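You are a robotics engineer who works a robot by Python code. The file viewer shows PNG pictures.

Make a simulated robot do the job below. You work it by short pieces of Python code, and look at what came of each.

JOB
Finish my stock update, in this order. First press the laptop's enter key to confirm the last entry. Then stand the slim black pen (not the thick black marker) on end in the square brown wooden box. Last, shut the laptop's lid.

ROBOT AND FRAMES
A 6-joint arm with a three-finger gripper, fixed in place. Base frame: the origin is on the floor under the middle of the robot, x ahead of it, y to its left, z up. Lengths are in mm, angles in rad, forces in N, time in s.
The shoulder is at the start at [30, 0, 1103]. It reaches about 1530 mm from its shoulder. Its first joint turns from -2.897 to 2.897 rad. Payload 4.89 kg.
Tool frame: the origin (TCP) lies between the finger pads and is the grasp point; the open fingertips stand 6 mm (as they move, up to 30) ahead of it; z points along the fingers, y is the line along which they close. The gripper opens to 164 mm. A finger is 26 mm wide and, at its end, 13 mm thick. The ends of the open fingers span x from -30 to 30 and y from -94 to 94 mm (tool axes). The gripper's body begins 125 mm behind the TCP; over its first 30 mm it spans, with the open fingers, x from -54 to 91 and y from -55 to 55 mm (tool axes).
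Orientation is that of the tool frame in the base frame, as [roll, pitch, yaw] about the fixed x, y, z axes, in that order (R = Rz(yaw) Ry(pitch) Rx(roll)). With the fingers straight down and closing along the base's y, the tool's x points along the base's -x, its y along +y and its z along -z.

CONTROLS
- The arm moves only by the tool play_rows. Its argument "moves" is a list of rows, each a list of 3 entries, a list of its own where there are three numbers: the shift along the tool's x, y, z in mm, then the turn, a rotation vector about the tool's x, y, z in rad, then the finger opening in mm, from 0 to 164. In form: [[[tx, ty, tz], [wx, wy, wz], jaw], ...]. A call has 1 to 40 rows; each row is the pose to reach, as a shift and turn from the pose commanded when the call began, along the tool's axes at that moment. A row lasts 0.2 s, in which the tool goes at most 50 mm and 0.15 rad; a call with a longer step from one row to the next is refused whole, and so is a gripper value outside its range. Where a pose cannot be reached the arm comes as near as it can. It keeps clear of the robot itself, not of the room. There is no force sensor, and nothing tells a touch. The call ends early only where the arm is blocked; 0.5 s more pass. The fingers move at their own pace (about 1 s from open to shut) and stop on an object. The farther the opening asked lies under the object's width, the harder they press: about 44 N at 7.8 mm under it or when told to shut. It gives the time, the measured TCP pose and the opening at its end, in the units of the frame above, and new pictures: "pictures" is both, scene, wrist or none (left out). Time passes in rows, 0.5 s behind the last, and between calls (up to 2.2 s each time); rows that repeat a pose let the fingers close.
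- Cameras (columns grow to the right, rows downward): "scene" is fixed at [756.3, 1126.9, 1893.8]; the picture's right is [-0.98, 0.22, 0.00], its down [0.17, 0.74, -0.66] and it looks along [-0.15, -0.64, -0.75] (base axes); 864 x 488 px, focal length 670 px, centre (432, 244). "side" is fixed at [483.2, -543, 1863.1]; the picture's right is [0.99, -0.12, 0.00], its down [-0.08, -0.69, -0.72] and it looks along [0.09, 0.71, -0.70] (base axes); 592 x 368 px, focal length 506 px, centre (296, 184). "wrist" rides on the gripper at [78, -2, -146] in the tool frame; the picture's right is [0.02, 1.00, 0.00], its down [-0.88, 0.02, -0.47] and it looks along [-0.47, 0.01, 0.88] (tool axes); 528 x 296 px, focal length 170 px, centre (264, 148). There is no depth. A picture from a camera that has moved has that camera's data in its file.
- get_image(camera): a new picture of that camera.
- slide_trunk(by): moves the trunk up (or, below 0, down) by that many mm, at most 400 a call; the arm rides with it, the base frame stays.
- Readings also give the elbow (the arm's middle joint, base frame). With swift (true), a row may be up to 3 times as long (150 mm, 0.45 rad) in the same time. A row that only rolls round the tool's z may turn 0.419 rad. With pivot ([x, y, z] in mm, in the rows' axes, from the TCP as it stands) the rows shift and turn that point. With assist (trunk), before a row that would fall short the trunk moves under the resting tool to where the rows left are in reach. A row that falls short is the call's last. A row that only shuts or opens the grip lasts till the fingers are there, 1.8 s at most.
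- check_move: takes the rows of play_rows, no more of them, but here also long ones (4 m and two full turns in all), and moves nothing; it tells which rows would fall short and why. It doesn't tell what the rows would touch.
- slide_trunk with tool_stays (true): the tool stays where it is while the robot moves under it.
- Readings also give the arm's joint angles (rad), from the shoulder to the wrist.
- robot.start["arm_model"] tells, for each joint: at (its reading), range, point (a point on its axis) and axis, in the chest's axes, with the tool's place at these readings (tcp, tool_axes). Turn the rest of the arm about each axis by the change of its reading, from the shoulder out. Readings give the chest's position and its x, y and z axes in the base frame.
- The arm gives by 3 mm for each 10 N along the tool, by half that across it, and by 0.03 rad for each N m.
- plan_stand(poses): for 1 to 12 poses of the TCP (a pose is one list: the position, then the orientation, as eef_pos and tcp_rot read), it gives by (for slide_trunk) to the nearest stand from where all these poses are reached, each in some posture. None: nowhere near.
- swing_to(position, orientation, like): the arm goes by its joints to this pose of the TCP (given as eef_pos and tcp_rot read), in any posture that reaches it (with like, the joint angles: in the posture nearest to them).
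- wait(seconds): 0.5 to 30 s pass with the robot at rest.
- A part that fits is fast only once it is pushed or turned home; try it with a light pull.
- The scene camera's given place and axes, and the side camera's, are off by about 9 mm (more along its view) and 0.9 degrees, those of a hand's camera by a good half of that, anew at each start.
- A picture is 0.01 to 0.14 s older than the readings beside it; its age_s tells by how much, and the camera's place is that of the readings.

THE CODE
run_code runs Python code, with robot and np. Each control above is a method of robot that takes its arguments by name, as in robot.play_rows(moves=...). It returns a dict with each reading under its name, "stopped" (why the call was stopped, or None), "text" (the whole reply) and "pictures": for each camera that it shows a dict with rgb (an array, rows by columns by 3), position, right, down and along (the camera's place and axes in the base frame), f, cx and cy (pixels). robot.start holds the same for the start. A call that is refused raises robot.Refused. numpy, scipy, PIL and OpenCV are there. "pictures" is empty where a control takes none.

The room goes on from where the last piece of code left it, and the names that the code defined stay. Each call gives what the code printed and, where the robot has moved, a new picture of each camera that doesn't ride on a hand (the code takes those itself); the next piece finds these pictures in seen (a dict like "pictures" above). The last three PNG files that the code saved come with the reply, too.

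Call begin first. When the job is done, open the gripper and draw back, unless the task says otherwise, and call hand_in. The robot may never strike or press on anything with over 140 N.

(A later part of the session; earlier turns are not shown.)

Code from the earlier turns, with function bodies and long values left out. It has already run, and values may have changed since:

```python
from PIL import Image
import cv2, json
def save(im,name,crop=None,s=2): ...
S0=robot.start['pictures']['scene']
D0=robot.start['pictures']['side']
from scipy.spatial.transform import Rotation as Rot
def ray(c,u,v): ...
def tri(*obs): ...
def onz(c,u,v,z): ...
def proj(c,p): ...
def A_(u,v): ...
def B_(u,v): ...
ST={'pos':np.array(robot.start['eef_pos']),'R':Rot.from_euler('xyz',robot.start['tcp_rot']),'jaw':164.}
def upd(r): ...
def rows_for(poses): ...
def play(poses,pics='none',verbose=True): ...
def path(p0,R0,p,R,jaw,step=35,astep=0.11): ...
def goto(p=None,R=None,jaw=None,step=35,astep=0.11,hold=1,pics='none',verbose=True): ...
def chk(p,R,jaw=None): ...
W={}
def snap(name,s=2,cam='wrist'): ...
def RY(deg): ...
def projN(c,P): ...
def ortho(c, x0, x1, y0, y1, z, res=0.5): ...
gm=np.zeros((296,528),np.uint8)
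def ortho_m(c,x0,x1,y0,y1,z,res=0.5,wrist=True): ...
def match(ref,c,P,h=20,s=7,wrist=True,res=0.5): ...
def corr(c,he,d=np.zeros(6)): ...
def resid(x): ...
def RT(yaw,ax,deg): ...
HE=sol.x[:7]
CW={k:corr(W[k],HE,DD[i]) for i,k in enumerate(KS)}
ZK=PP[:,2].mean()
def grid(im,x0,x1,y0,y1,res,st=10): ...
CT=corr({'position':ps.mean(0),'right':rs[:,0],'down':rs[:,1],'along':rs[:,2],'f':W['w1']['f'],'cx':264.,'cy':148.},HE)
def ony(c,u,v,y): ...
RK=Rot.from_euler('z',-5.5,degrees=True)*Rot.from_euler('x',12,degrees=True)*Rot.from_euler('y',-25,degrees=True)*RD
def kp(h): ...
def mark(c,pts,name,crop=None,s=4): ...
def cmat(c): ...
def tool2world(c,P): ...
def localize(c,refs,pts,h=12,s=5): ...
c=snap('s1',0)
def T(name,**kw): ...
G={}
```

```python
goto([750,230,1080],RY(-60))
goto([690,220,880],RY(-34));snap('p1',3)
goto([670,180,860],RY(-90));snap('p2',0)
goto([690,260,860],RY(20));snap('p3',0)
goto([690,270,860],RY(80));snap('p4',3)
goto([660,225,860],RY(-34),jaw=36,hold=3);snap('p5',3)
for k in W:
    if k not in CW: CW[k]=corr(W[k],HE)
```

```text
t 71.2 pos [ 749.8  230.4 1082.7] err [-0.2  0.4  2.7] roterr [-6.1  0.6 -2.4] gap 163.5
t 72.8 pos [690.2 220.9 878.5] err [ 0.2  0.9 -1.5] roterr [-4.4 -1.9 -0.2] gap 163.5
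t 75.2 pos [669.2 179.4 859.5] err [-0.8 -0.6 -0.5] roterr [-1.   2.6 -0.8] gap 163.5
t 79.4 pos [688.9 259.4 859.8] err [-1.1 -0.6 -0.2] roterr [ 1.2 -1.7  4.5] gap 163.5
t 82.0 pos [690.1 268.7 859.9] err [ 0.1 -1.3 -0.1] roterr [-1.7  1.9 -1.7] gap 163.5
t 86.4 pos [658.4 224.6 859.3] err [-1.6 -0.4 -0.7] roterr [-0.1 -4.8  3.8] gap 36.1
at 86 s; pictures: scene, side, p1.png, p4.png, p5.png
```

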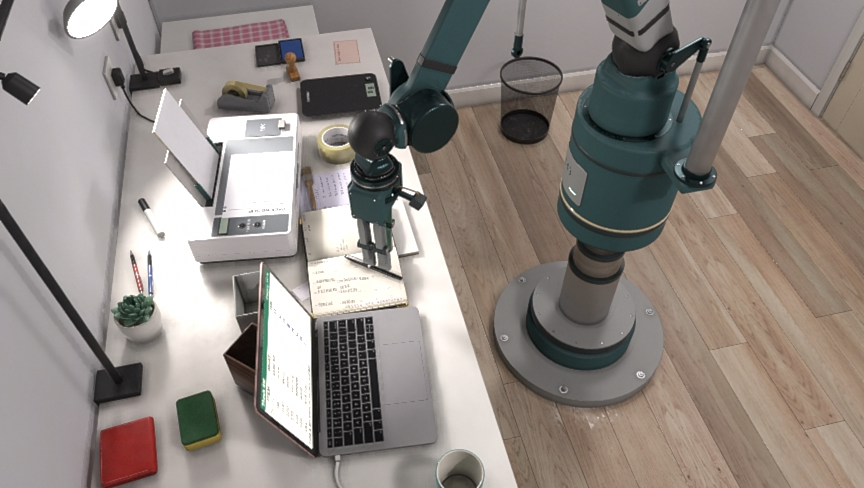

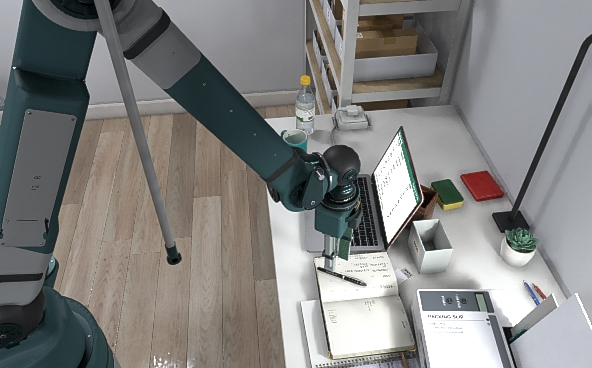

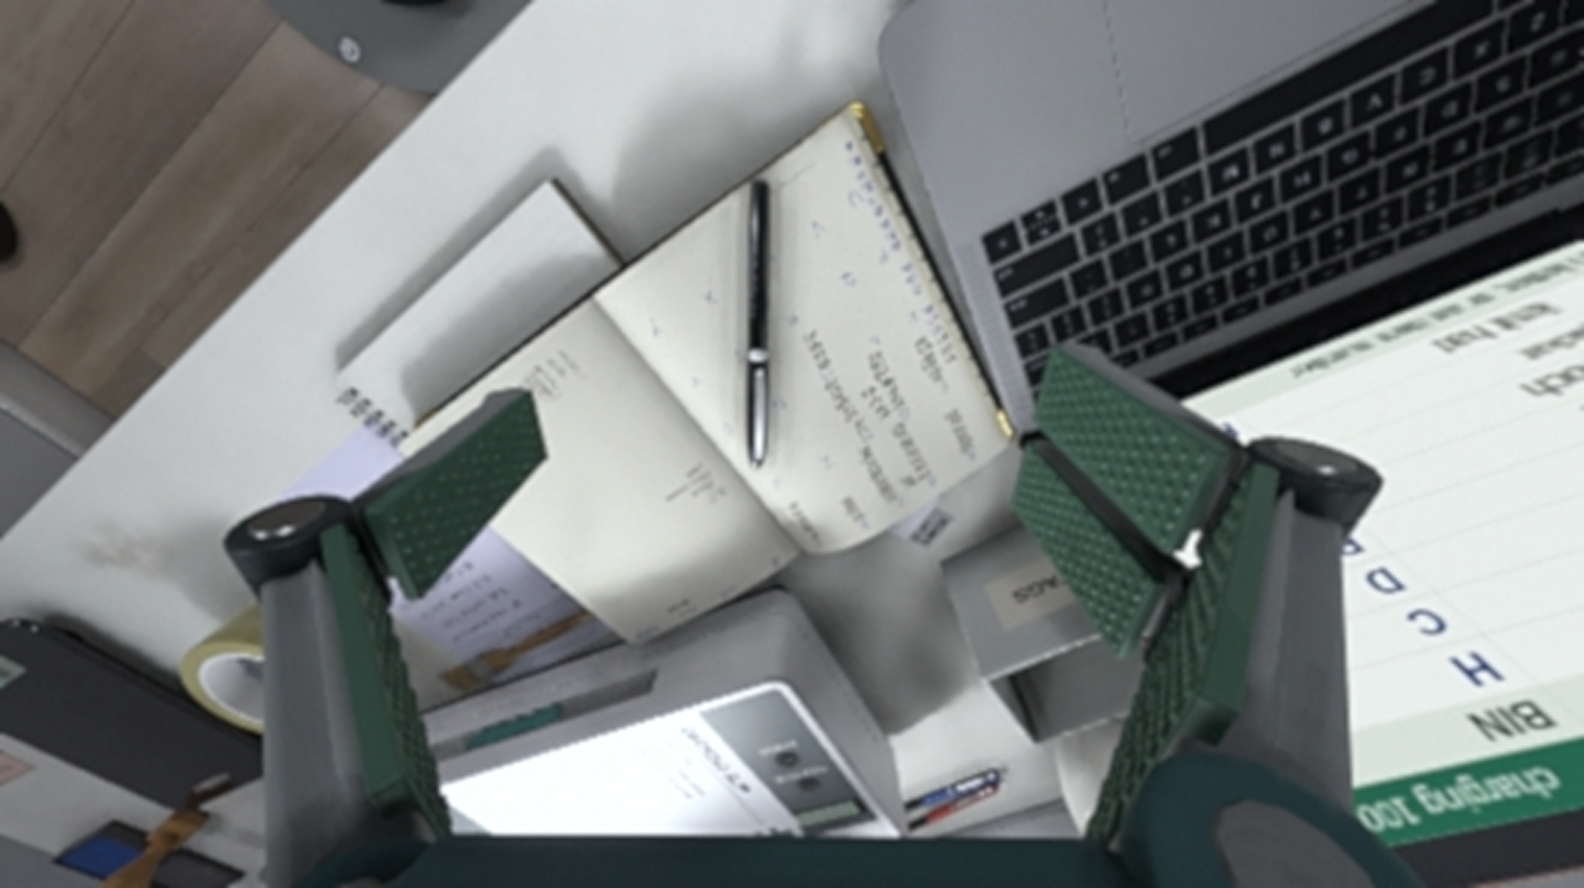

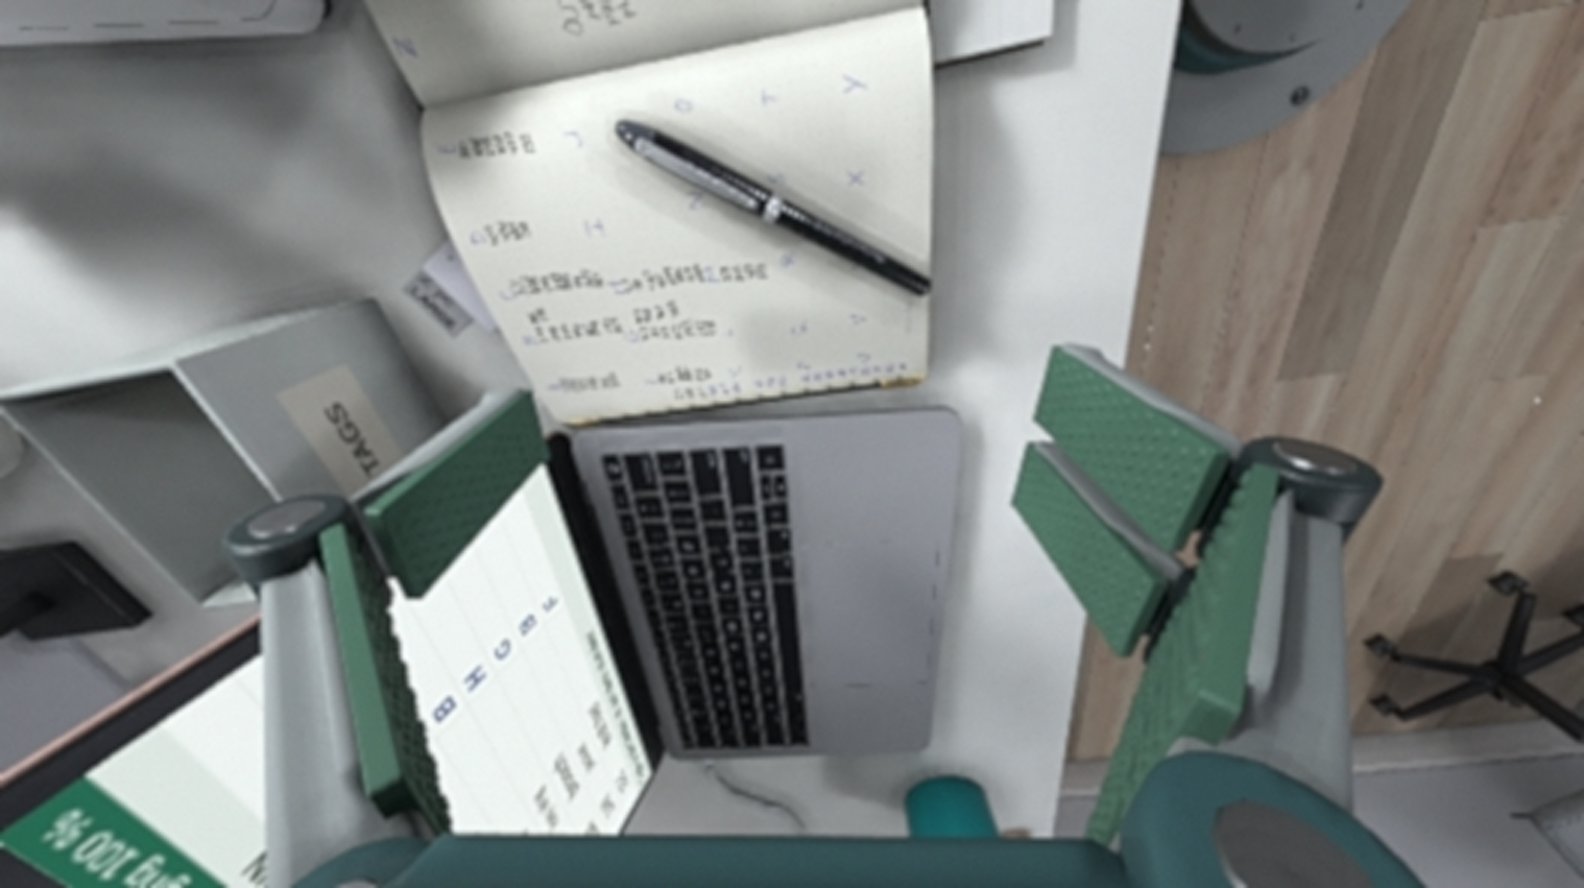

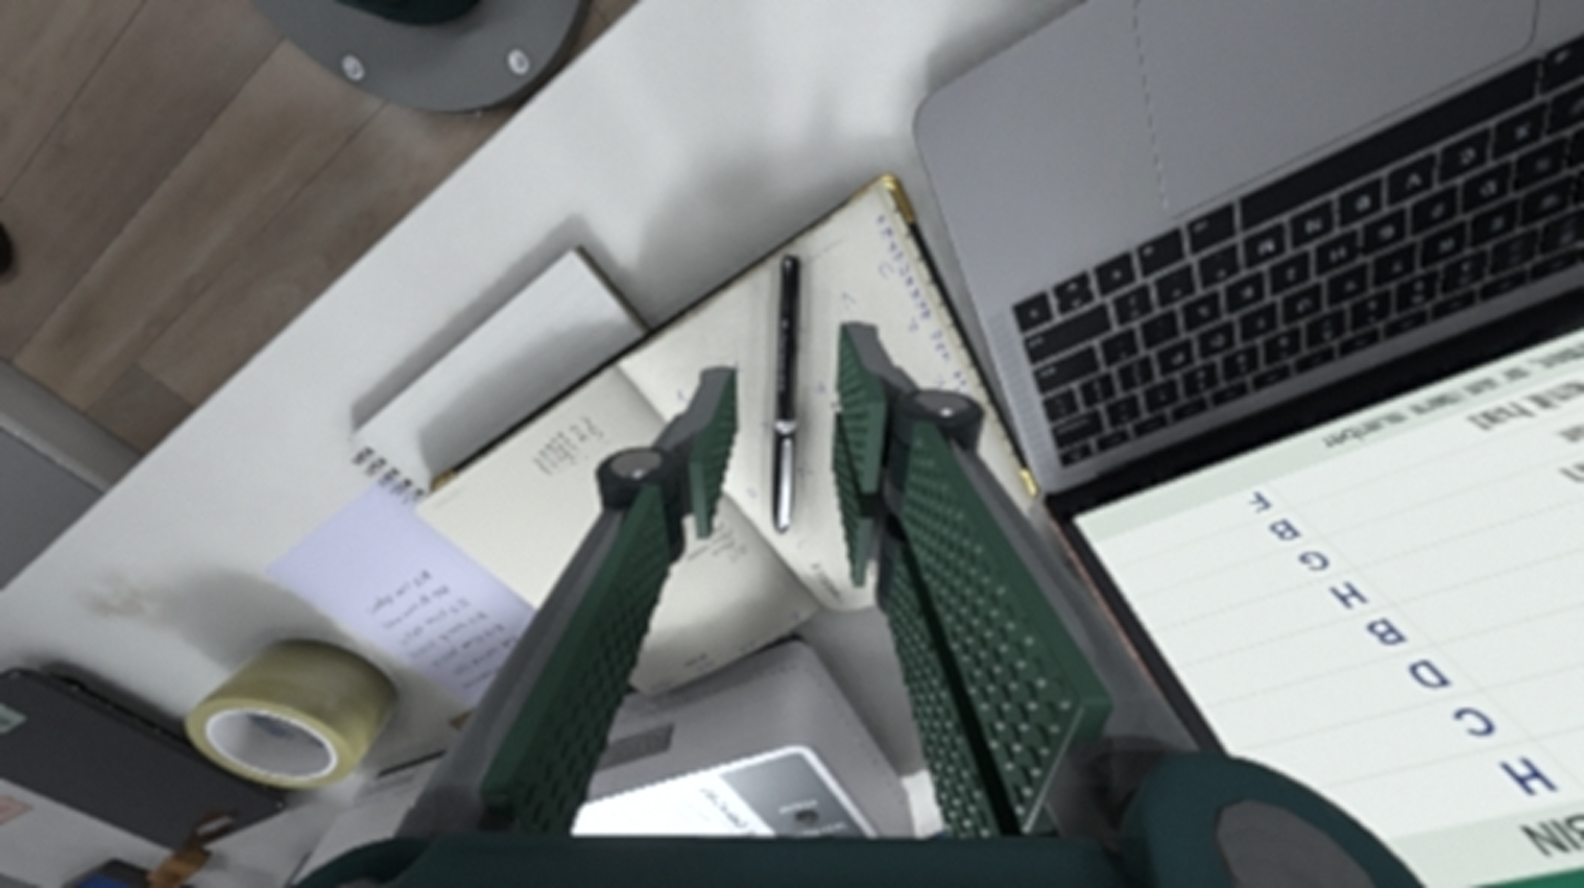

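```python
KP2=[np.array([x+(y-330)*0.096,y,ZK]) for y in range(335,560,30) for x in (718,745,780)]
for k in ('p1','p2','p3','p4'):
    CW[k],n,e=localize(W[k],[CW['w3'],CW['w7'],CW['w8']],KP2,h=16);print(k,n,e)
L=[T('X',w3=(322,121),p1=(710,298),p4=(855,178)),T('V',w3=(506,137),p1=(817,231),p4=(858,320)),T('Y',w3=(235,112),p1=(656,327),p4=(853,84)),
T('Q',w3=(522,216),p1=(849,280),p4=(799,329)),T('R',w3=(432,216),p1=(792,321),p4=(787,260)),T('T',w3=(273,208),p1=(696,382),p4=(767,98)),T('H',w3=(420,395),p1=(826,462),p4=(594,228))]
PE=T('pen barrel end',w3=(436,28),w7=(956,425),w11=(649,495),p1=(760,182),p4=(929,288))
PC=T('pen cap end',w3=(311,351),w7=(1174,232),w11=(848,623),p1=(757,466),p4=(617,127))
# plane sweep for the page
def zsweep(x,y,ks,h=9):
    zs=np.arange(758,792,0.5);sc=[]
    for z in zs:
        a=[]
        for k in ks:
            g,m=ortho_m(CW[k],x-h,x+h,y-h,y+h,lambda X,Y:z-0.19*(Y-y),0.5)
            if m.all(): g=g-g.mean();a.append((g/np.linalg.norm(g)).ravel())
        a=np.array(a);C=a@a.T;sc.append((C.sum()-len(a))/(len(a)*(len(a)-1)))
    return zs[np.argmax(sc)],round(float(np.max(sc)),2)
for l in L: print(l,zsweep(l[0],l[1],['w3','w7','w11','p1','p2','p3','p4','w9','w10','w17']))
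print('tips',ony(CT,737/3,367/3,-18),ony(CT,842/3,324/3,18))
for x,y,u,v in [(12,-18,737,367),(29.5,18,842,324)]:
    o,d=ray(CT,u/3,v/3);print(o+d*(x-o[0])/d[0])
bb=(600.,760.,150.,300.)
ims=[grid(ortho(CW[k],*bb,lambda X,Y:776+(247.9-Y)*0.226,0.25),*bb,0.25,20) for k in ('w3','p1','p4','w11','p2','p3')]
Image.fromarray(np.vstack([np.hstack(ims[:3]),np.hstack(ims[3:])])).save('o.png')
```

```text
p1 18 0.04016544709083942
numpy/_core/fromnumeric.py:3860: RuntimeWarning: Mean of empty slice.
  return _methods._mean(a, axis=axis, dtype=dtype,
numpy/_core/_methods.py:144: RuntimeWarning: invalid value encountered in scalar divide
  ret = ret.dtype.type(ret / rcount)
p2 0 nan
p3 8 0.040655888847437434
p4 24 0.11369014291785558
X [652.16 202.34 782.22] [0.34 0.31 0.35]
V [655.63 260.68 770.09] [0.56 0.83 0.37]
Y [649.58 171.98 781.62] [0.24 0.62 0.59]
Q [683.16 261.06 770.48] [0.21 0.33 0.24]
R [683.32 228.51 777.5 ] [0.31 0.15 0.31]
T [681.34 171.36 782.73] [0.61 0.46 0.22]
H [757.78 202.96 783.81] [0.27 0.61 0.51]
pen barrel end [624.64 249.56 777.61] [0.93 1.03 0.63 0.47 0.37]
pen cap end [734.77 172.49 794.04] [0.71 0.86 0.62 0.6  0.3 ]
[652.16 202.34 782.22] (np.float64(782.5), 0.82)
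[655.63 260.68 770.09] (np.float64(770.0), 0.83)
[649.58 171.98 781.62] (np.float64(779.0), 0.49)
[683.16 261.06 770.48] (np.float64(770.0), 0.87)
[683.32 228.51 777.5 ] (np.float64(777.0), 0.89)
[681.34 171.36 782.73] (np.float64(777.5), 0.61)
[757.78 202.96 783.81] (np.float64(784.0), 0.86)
tips [ 12.16 -18.    31.21] [33.08 18.   15.3 ]
[ 12.   -18.05  31.63]
[29.5  19.36 28.5 ]
at 86 s; pictures: o.png
```

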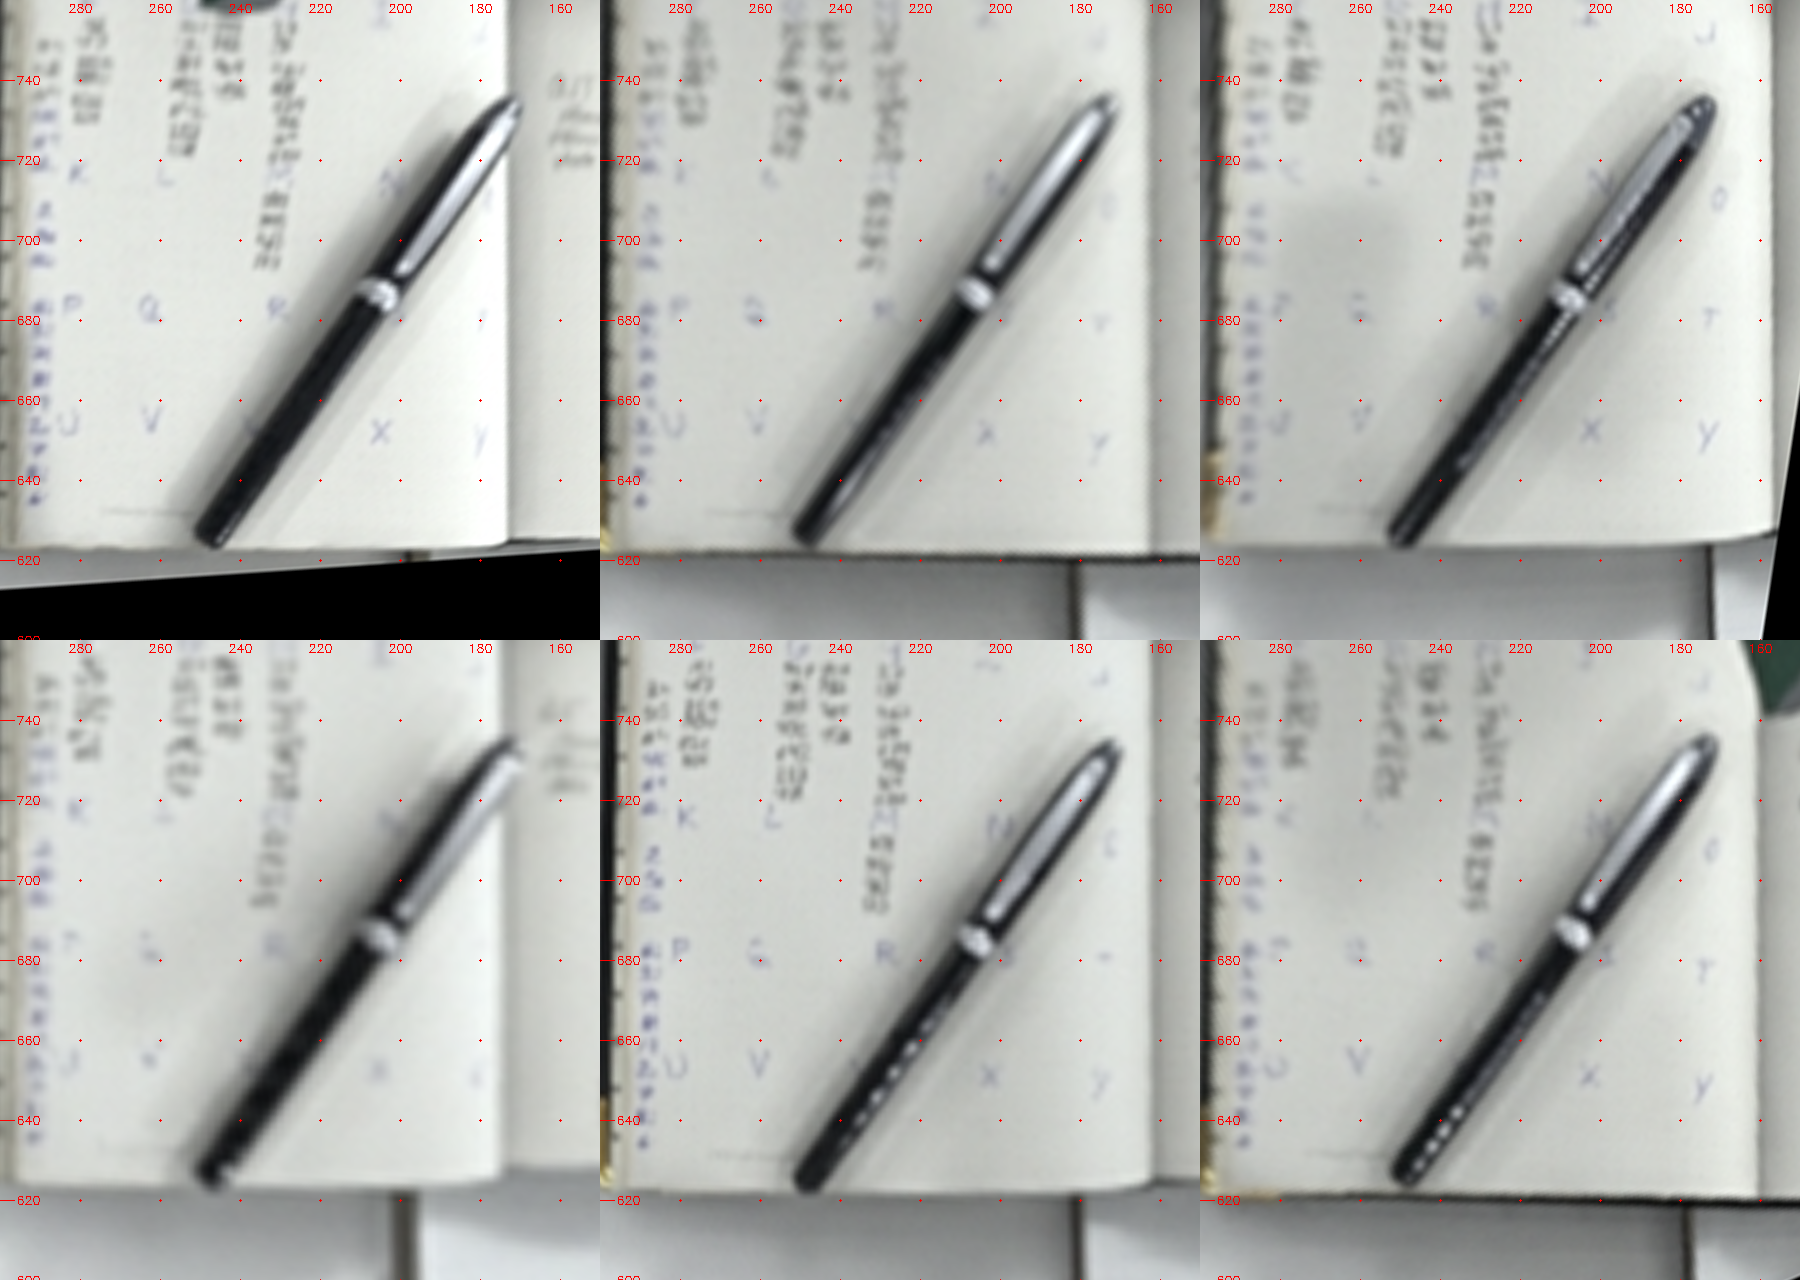

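```python
PE=np.array([624.4,248.6,777.5]);PC=np.array([734.8,172.4,793.8])
ux=(PE-PC)/np.linalg.norm(PE-PC);n=np.array([-0.005,0.21,1.]);n-=ux*(n@ux);n/=np.linalg.norm(n)
RP=Rot.from_matrix(np.stack([ux,np.cross(-n,ux),-n],1));print(RP.as_matrix())
GP=PE-ux*23
def pp(h): return GP+n*(26.5+h)
# test the insertion pose for reach
def RI(yaw,tilt,lean_dir=None):
    a=np.radians(yaw);t=np.radians(tilt)
    z=np.array([-np.sin(a)*np.cos(t),np.cos(a)*np.cos(t),-np.sin(t)])
    if lean_dir is None: x=np.array([0,0,1.])-z*z[2]
    else:
        d=np.array([lean_dir[0],lean_dir[1],0.]);x=np.array([0,0,1.])+d*(-z[2]/(d@z))
    x/=np.linalg.norm(x)
    return Rot.from_matrix(np.stack([x,np.cross(z,x),z],1))
RIN=RI(20,17,(-0.03,1));print(RIN.as_matrix())
chk([935,430,900],RIN)
goto(pp(45),RP,jaw=30)
goto(pp(12),RP,step=12);c=snap('g1',0);CW['g1']=corr(c,HE)
mark(CW['g1'],[PE,PC,GP,GP+n*12],'a.png',(164,50,364,250),6)
print('pen in tool',ST['R'].inv().apply(PE-ST['pos']),ST['R'].inv().apply(PC-ST['pos']))
```

```text
[[-0.82  0.58  0.  ]
 [ 0.56  0.8  -0.2 ]
 [-0.12 -0.17 -0.98]]
[[-0.01  0.94 -0.33]
 [ 0.31  0.31  0.9 ]
 [ 0.95 -0.09 -0.29]]
every row is in reach
t 87.5 pos [642.5 249.4 851.1] err [-0.45 -0.85  0.84] roterr [-5.  -6.4  1.5] gap 30.1
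t 88.5 pos [641.7 242.3 817.7] err [-1.36 -1.2  -0.26] roterr [-3.  -5.3  1.6] gap 30.1
pen in tool [22.77  1.69 37.86] [-112.36    1.62   38.71]
at 88 s; pictures: scene, side, a.png
```

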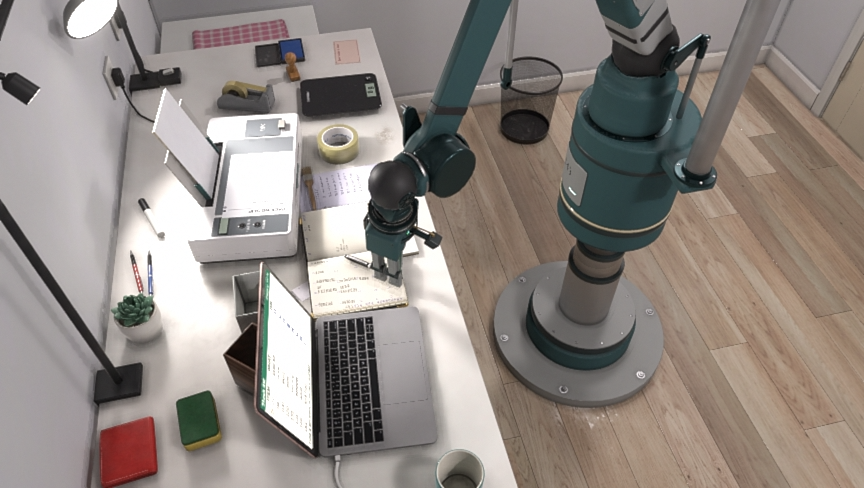

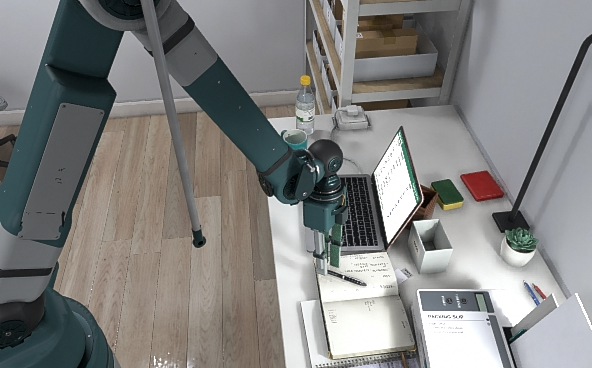

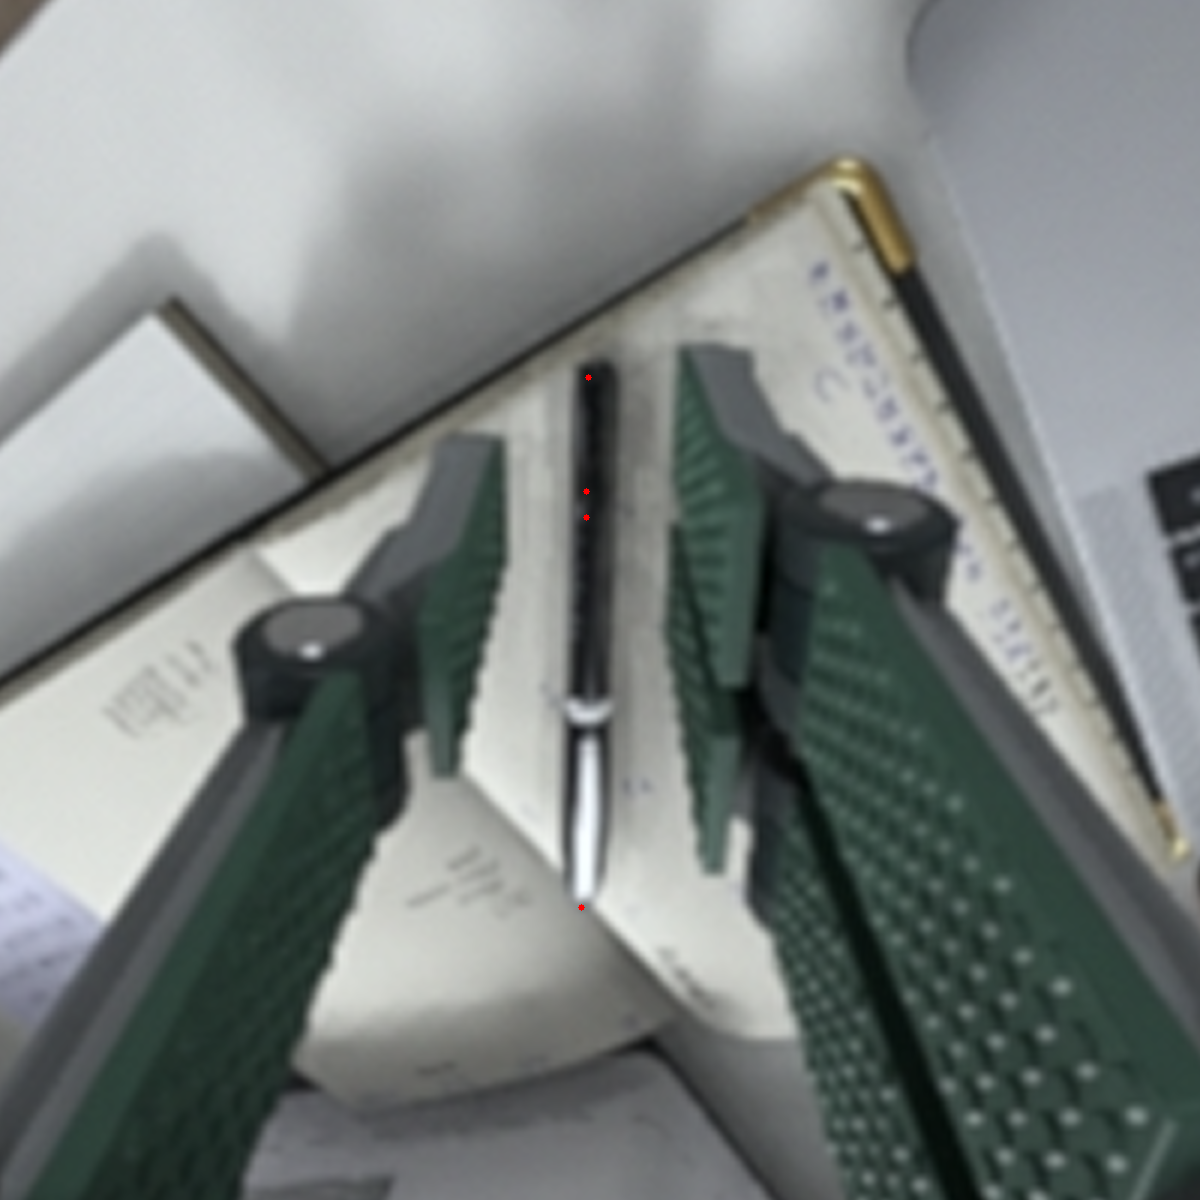

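```python
gm_open=gm.copy()
gm_cl=np.zeros((296,528),np.uint8)
cv2.fillPoly(gm_cl,[np.round(np.array([(290,888),(390,820),(590,520),(590,440),(700,355),(835,310),(885,315),(990,390),(990,450),(1140,720),(1290,760),(1440,888)])/3).astype(np.int32)],255)
MASK={}
def ortho_m(c,x0,x1,y0,y1,z,res=0.5,wrist=True):
    im=ortho(c,x0,x1,y0,y1,z,res)
    g_=gm_cl if c.get('closed') else gm_open
    m=np.repeat((255-g_ if wrist else np.full(c['rgb'].shape[:2],255,np.uint8))[...,None],3,2)
    mm=ortho({**c,'rgb':m},x0,x1,y0,y1,z,res)[...,0]>200
    g=np.log(cv2.cvtColor(im,cv2.COLOR_RGB2GRAY).astype(np.float32)+30)
    g=cv2.GaussianBlur(g,(0,0),1.5)-cv2.GaussianBlur(g,(0,0),10)
    return g,mm
LP=KP2+[np.array([x,y,770-0.21*(y-261)]) for x,y in [(645,285),(670,285),(700,285),(730,280),(740,250),(770,250),(770,280)]]
W['g1']['closed']=True
CW['g1'],k_,e=localize(W['g1'],[CW['w3'],CW['p1']],LP,h=14,s=4);print(k_,e,RP.inv().apply(tool2world(CW['g1'],[0,0,26.5])-GP))
OFF=RP.apply([0,1.0,0])
for h in (3,1,0):
    goto(pp(h)+OFF,RP,step=5,hold=1,verbose=False)
    c=snap('g2',0);c['closed']=True;cc,k_,e=localize(c,[CW['g1']],LP,h=14,s=4)
    print(h,k_,round(e,2),RP.inv().apply(tool2world(cc,[0,0,26.5])-GP),RP.inv().apply(ST['pos']+ST['R'].apply([0,0,26.5])-GP),ST['gap'])
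mark(cc,[PE,PC,GP],'a.png',(164,50,364,250),6)
```

```text
12 0.13252431517647215 [  0.23  -0.35 -11.44]
3 12 0.05 [ 0.06  0.65 -1.96] [-0.22 -1.09 -1.83] 30.1
1 12 0.06 [ 0.13  0.77 -0.41] [-0.2  -0.56  0.32] 30.1
0 12 0.07 [0.18 1.13 0.9 ] [ 2.1  -0.58 -0.27] 30.1
at 91 s; pictures: scene, side, a.png
```

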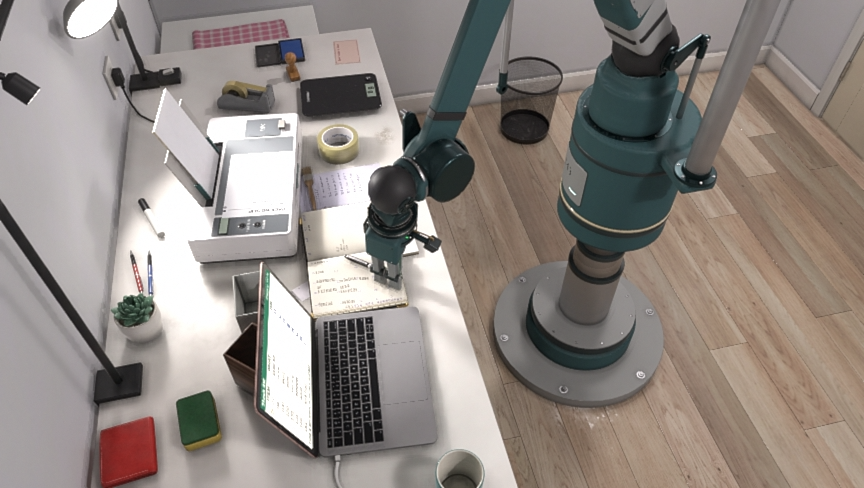

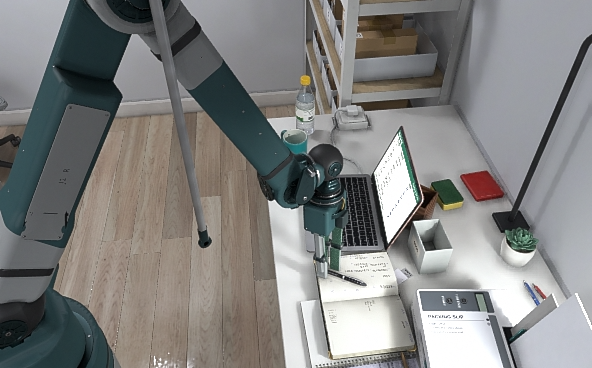

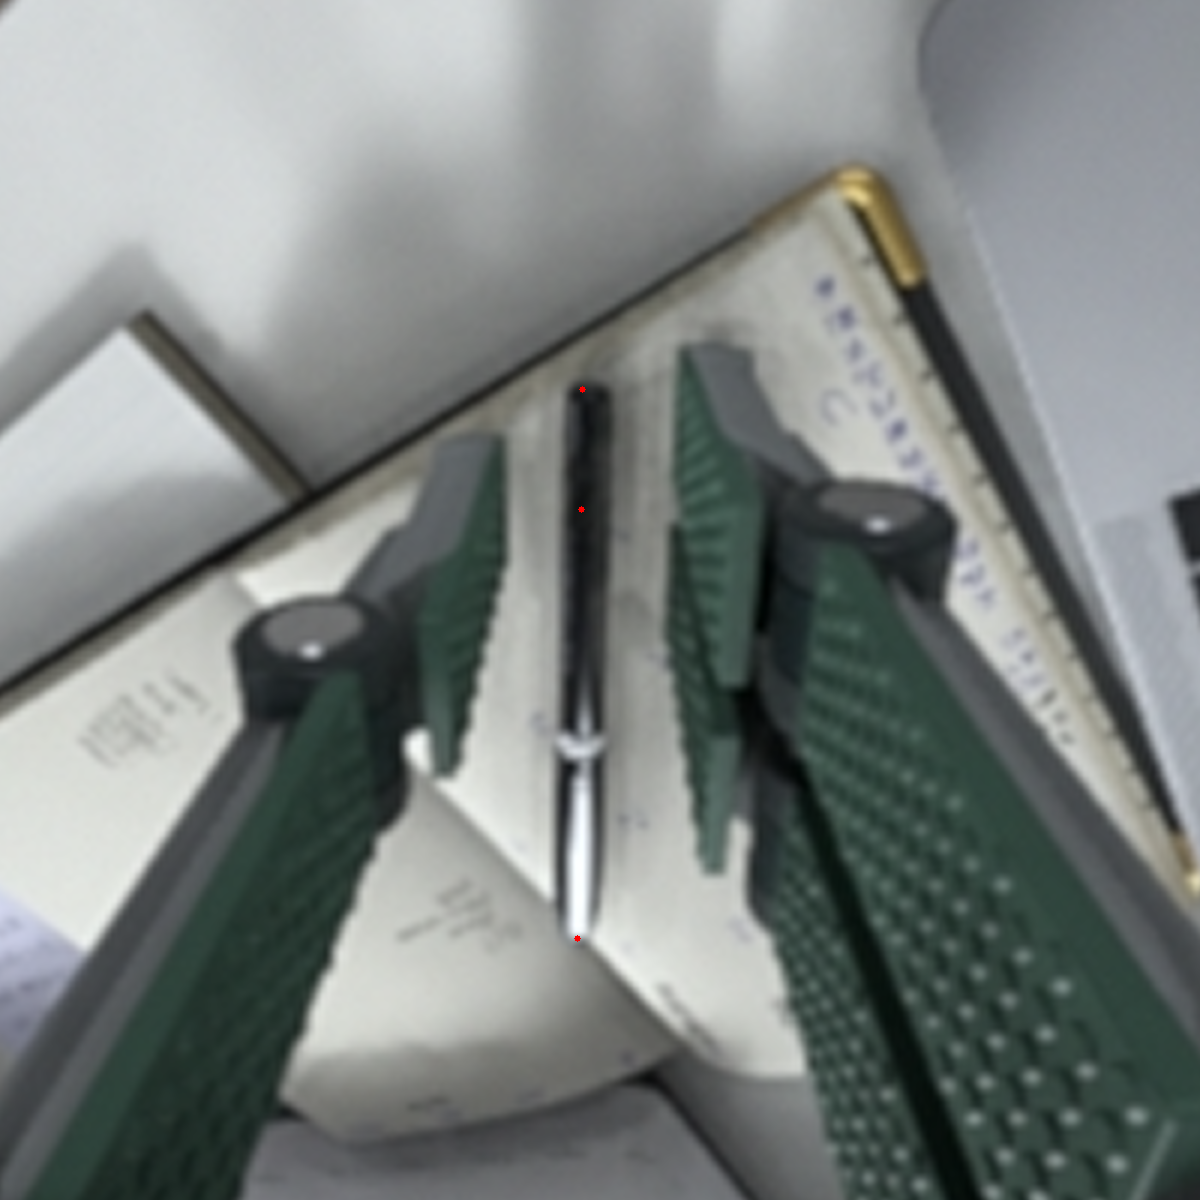

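```python
for h in (-1,-2,-3):
    goto(pp(h)+OFF,RP,step=5,hold=1,verbose=False)
    c=snap('g3',0);c['closed']=True;cc,k_,e=localize(c,[CW['g1']],LP,h=14,s=4)
    t=RP.inv().apply(tool2world(cc,[0,0,26.5])-GP)
    print(h,k_,round(e,2),t,RP.inv().apply(ST['pos']+ST['R'].apply([0,0,26.5])-GP),ST['gap'])
    if t[2]+h<-0.1: break
mark(cc,[PE,PC,GP],'a.png',(164,50,364,250),6)
```

```text
-1 12 0.05 [0.35 1.23 1.35] [0.24 0.24 1.25] 30.1
-2 12 0.06 [0.28 0.65 1.61] [-0.79  0.34  0.24] 30.1
at 92 s; pictures: scene, side, a.png
```

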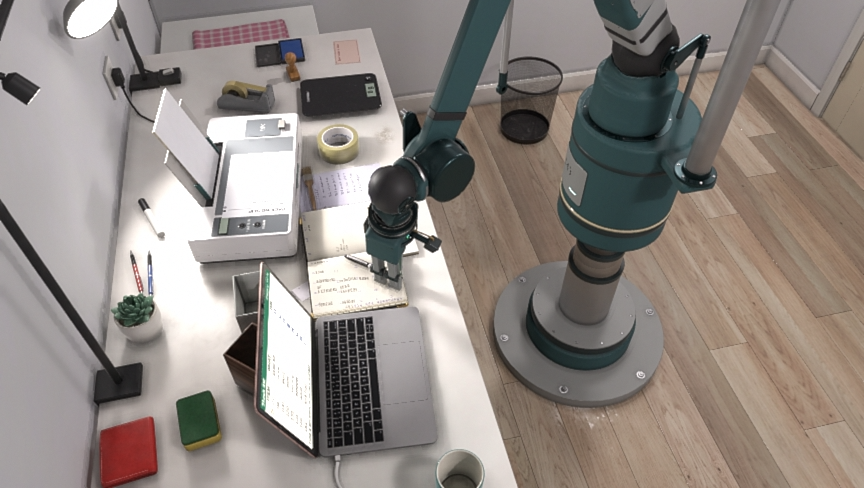

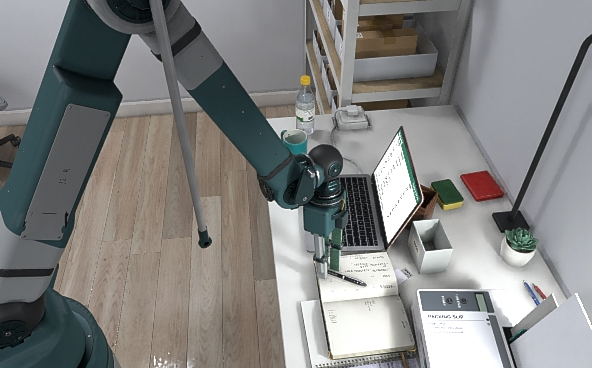

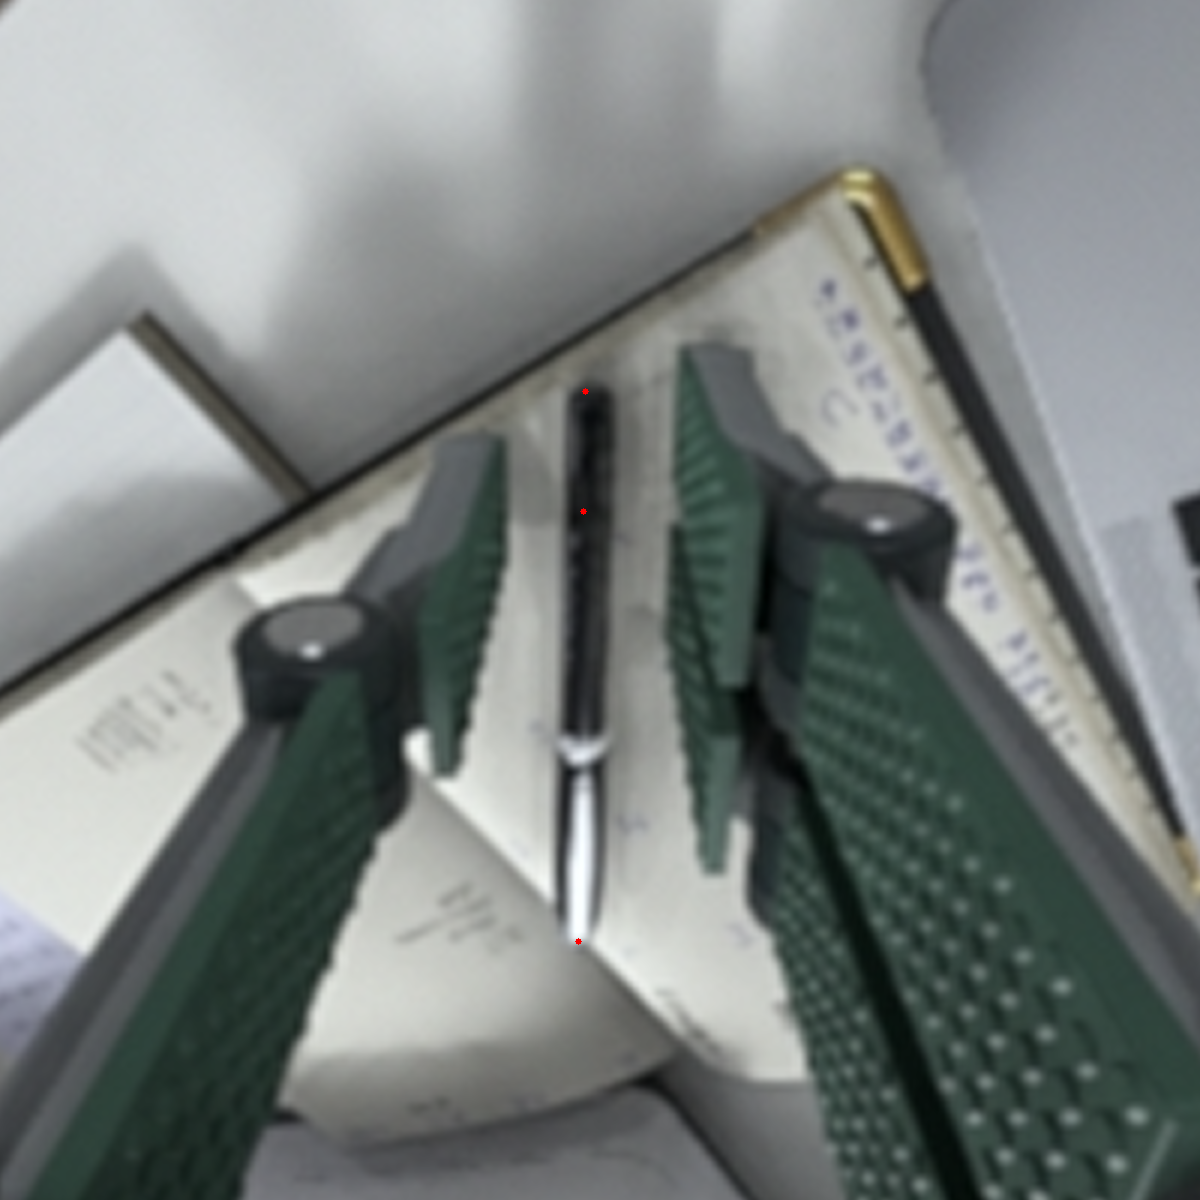

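```python
p_=pp(-0.1)+OFF
play([(p_,RP,30)]*2+[(p_,RP,j) for j in (24,18,14,10,6,2,2,2)])
c=snap('g4',0);a=c['rgb'][50:250,164:364]
goto(pp(10)+OFF,RP,step=4)
goto(pp(40)+OFF,RP,step=10)
c=snap('g5',0);b=c['rgb'][50:250,164:364]
save(np.hstack([a,b]),'a.png',None,4)
```

```text
t 95.6 pos [643.1 240.4 806.1] err [-0.58 -1.43  0.15] roterr [-2.1 -2.3  1.5] gap 10.3
t 96.5 pos [642.9 242.2 814.9] err [-0.74 -1.69 -0.94] roterr [-2.1 -2.3 -2.5] gap 10.3
t 97.7 pos [644.1 249.7 846.4] err [ 0.56 -0.33  1.2 ] roterr [-2.1 -2.3  0.5] gap 10.3
at 98 s; pictures: scene, side, a.png
```

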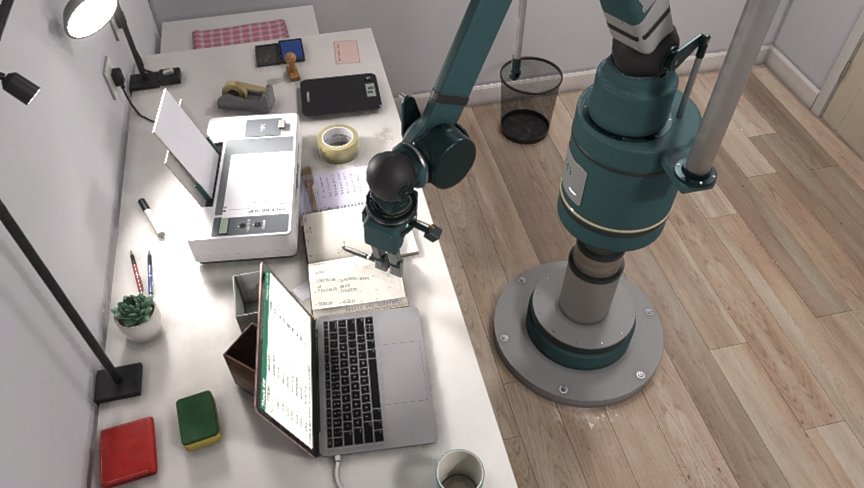

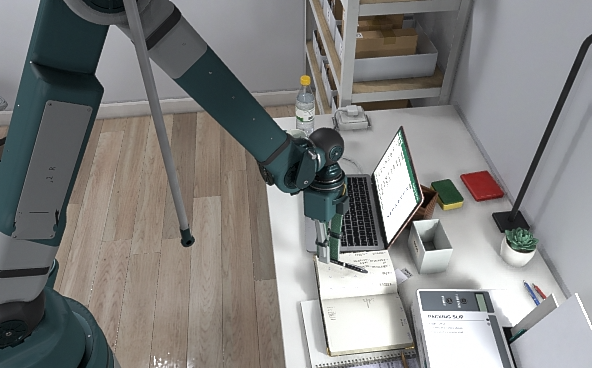

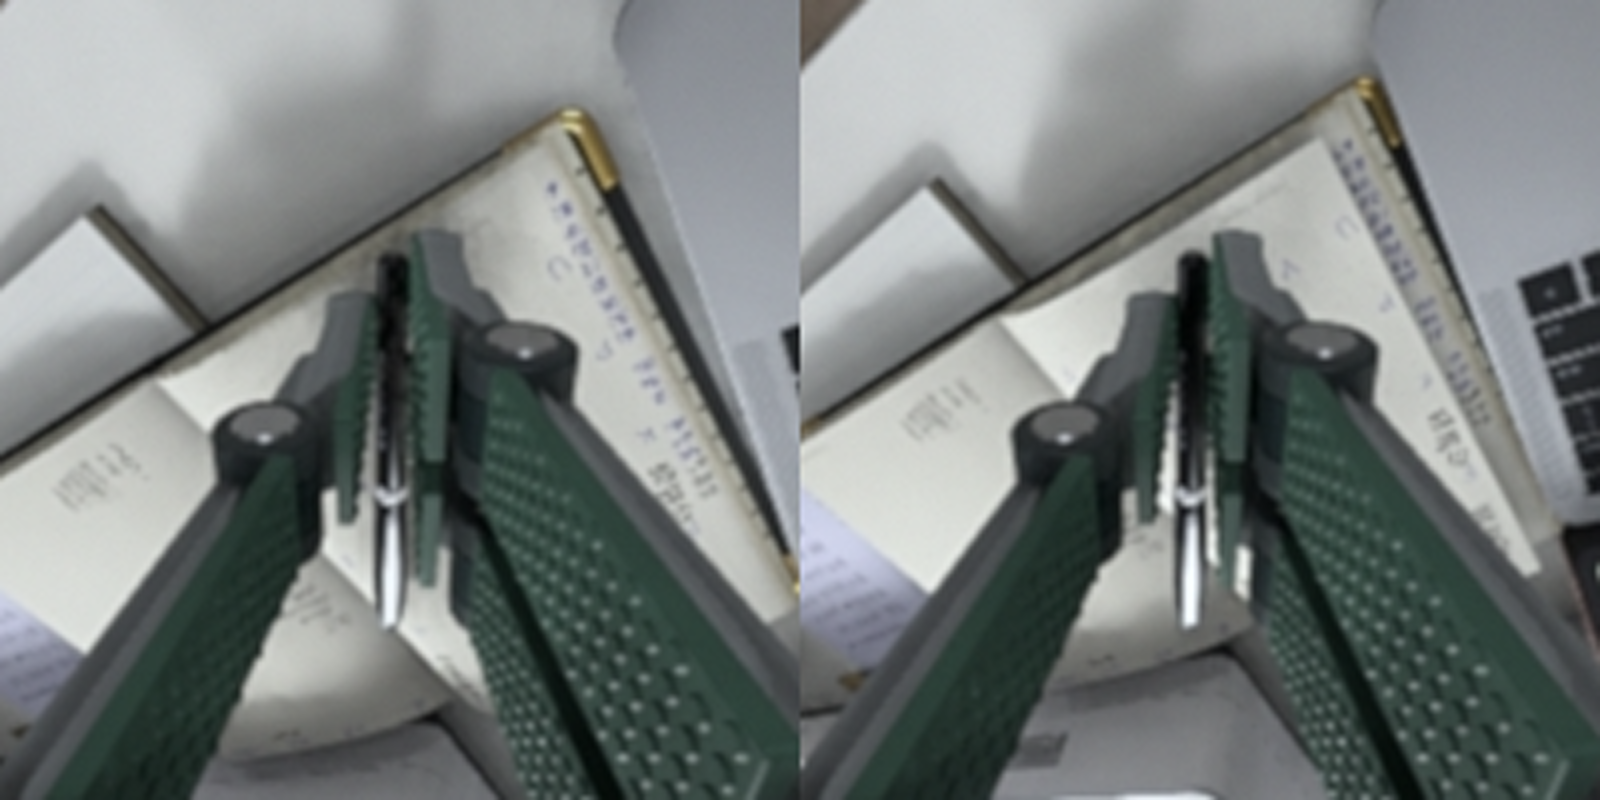

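```python
r=robot.wait(seconds=1.0)
s=snap('sc',0,'scene');d=snap('sd',0,'side');W.pop('sc');W.pop('sd')
save(np.hstack([S0['rgb'][190:330,285:445],s['rgb'][190:330,285:445]]),'a.png',None,5)
save(np.hstack([D0['rgb'][220:368,290:430],d['rgb'][220:368,290:430]]),'b.png',None,5)
snap('g6',3)
```

```text
at 99 s; pictures: scene, side, a.png, b.png, g6.png
```

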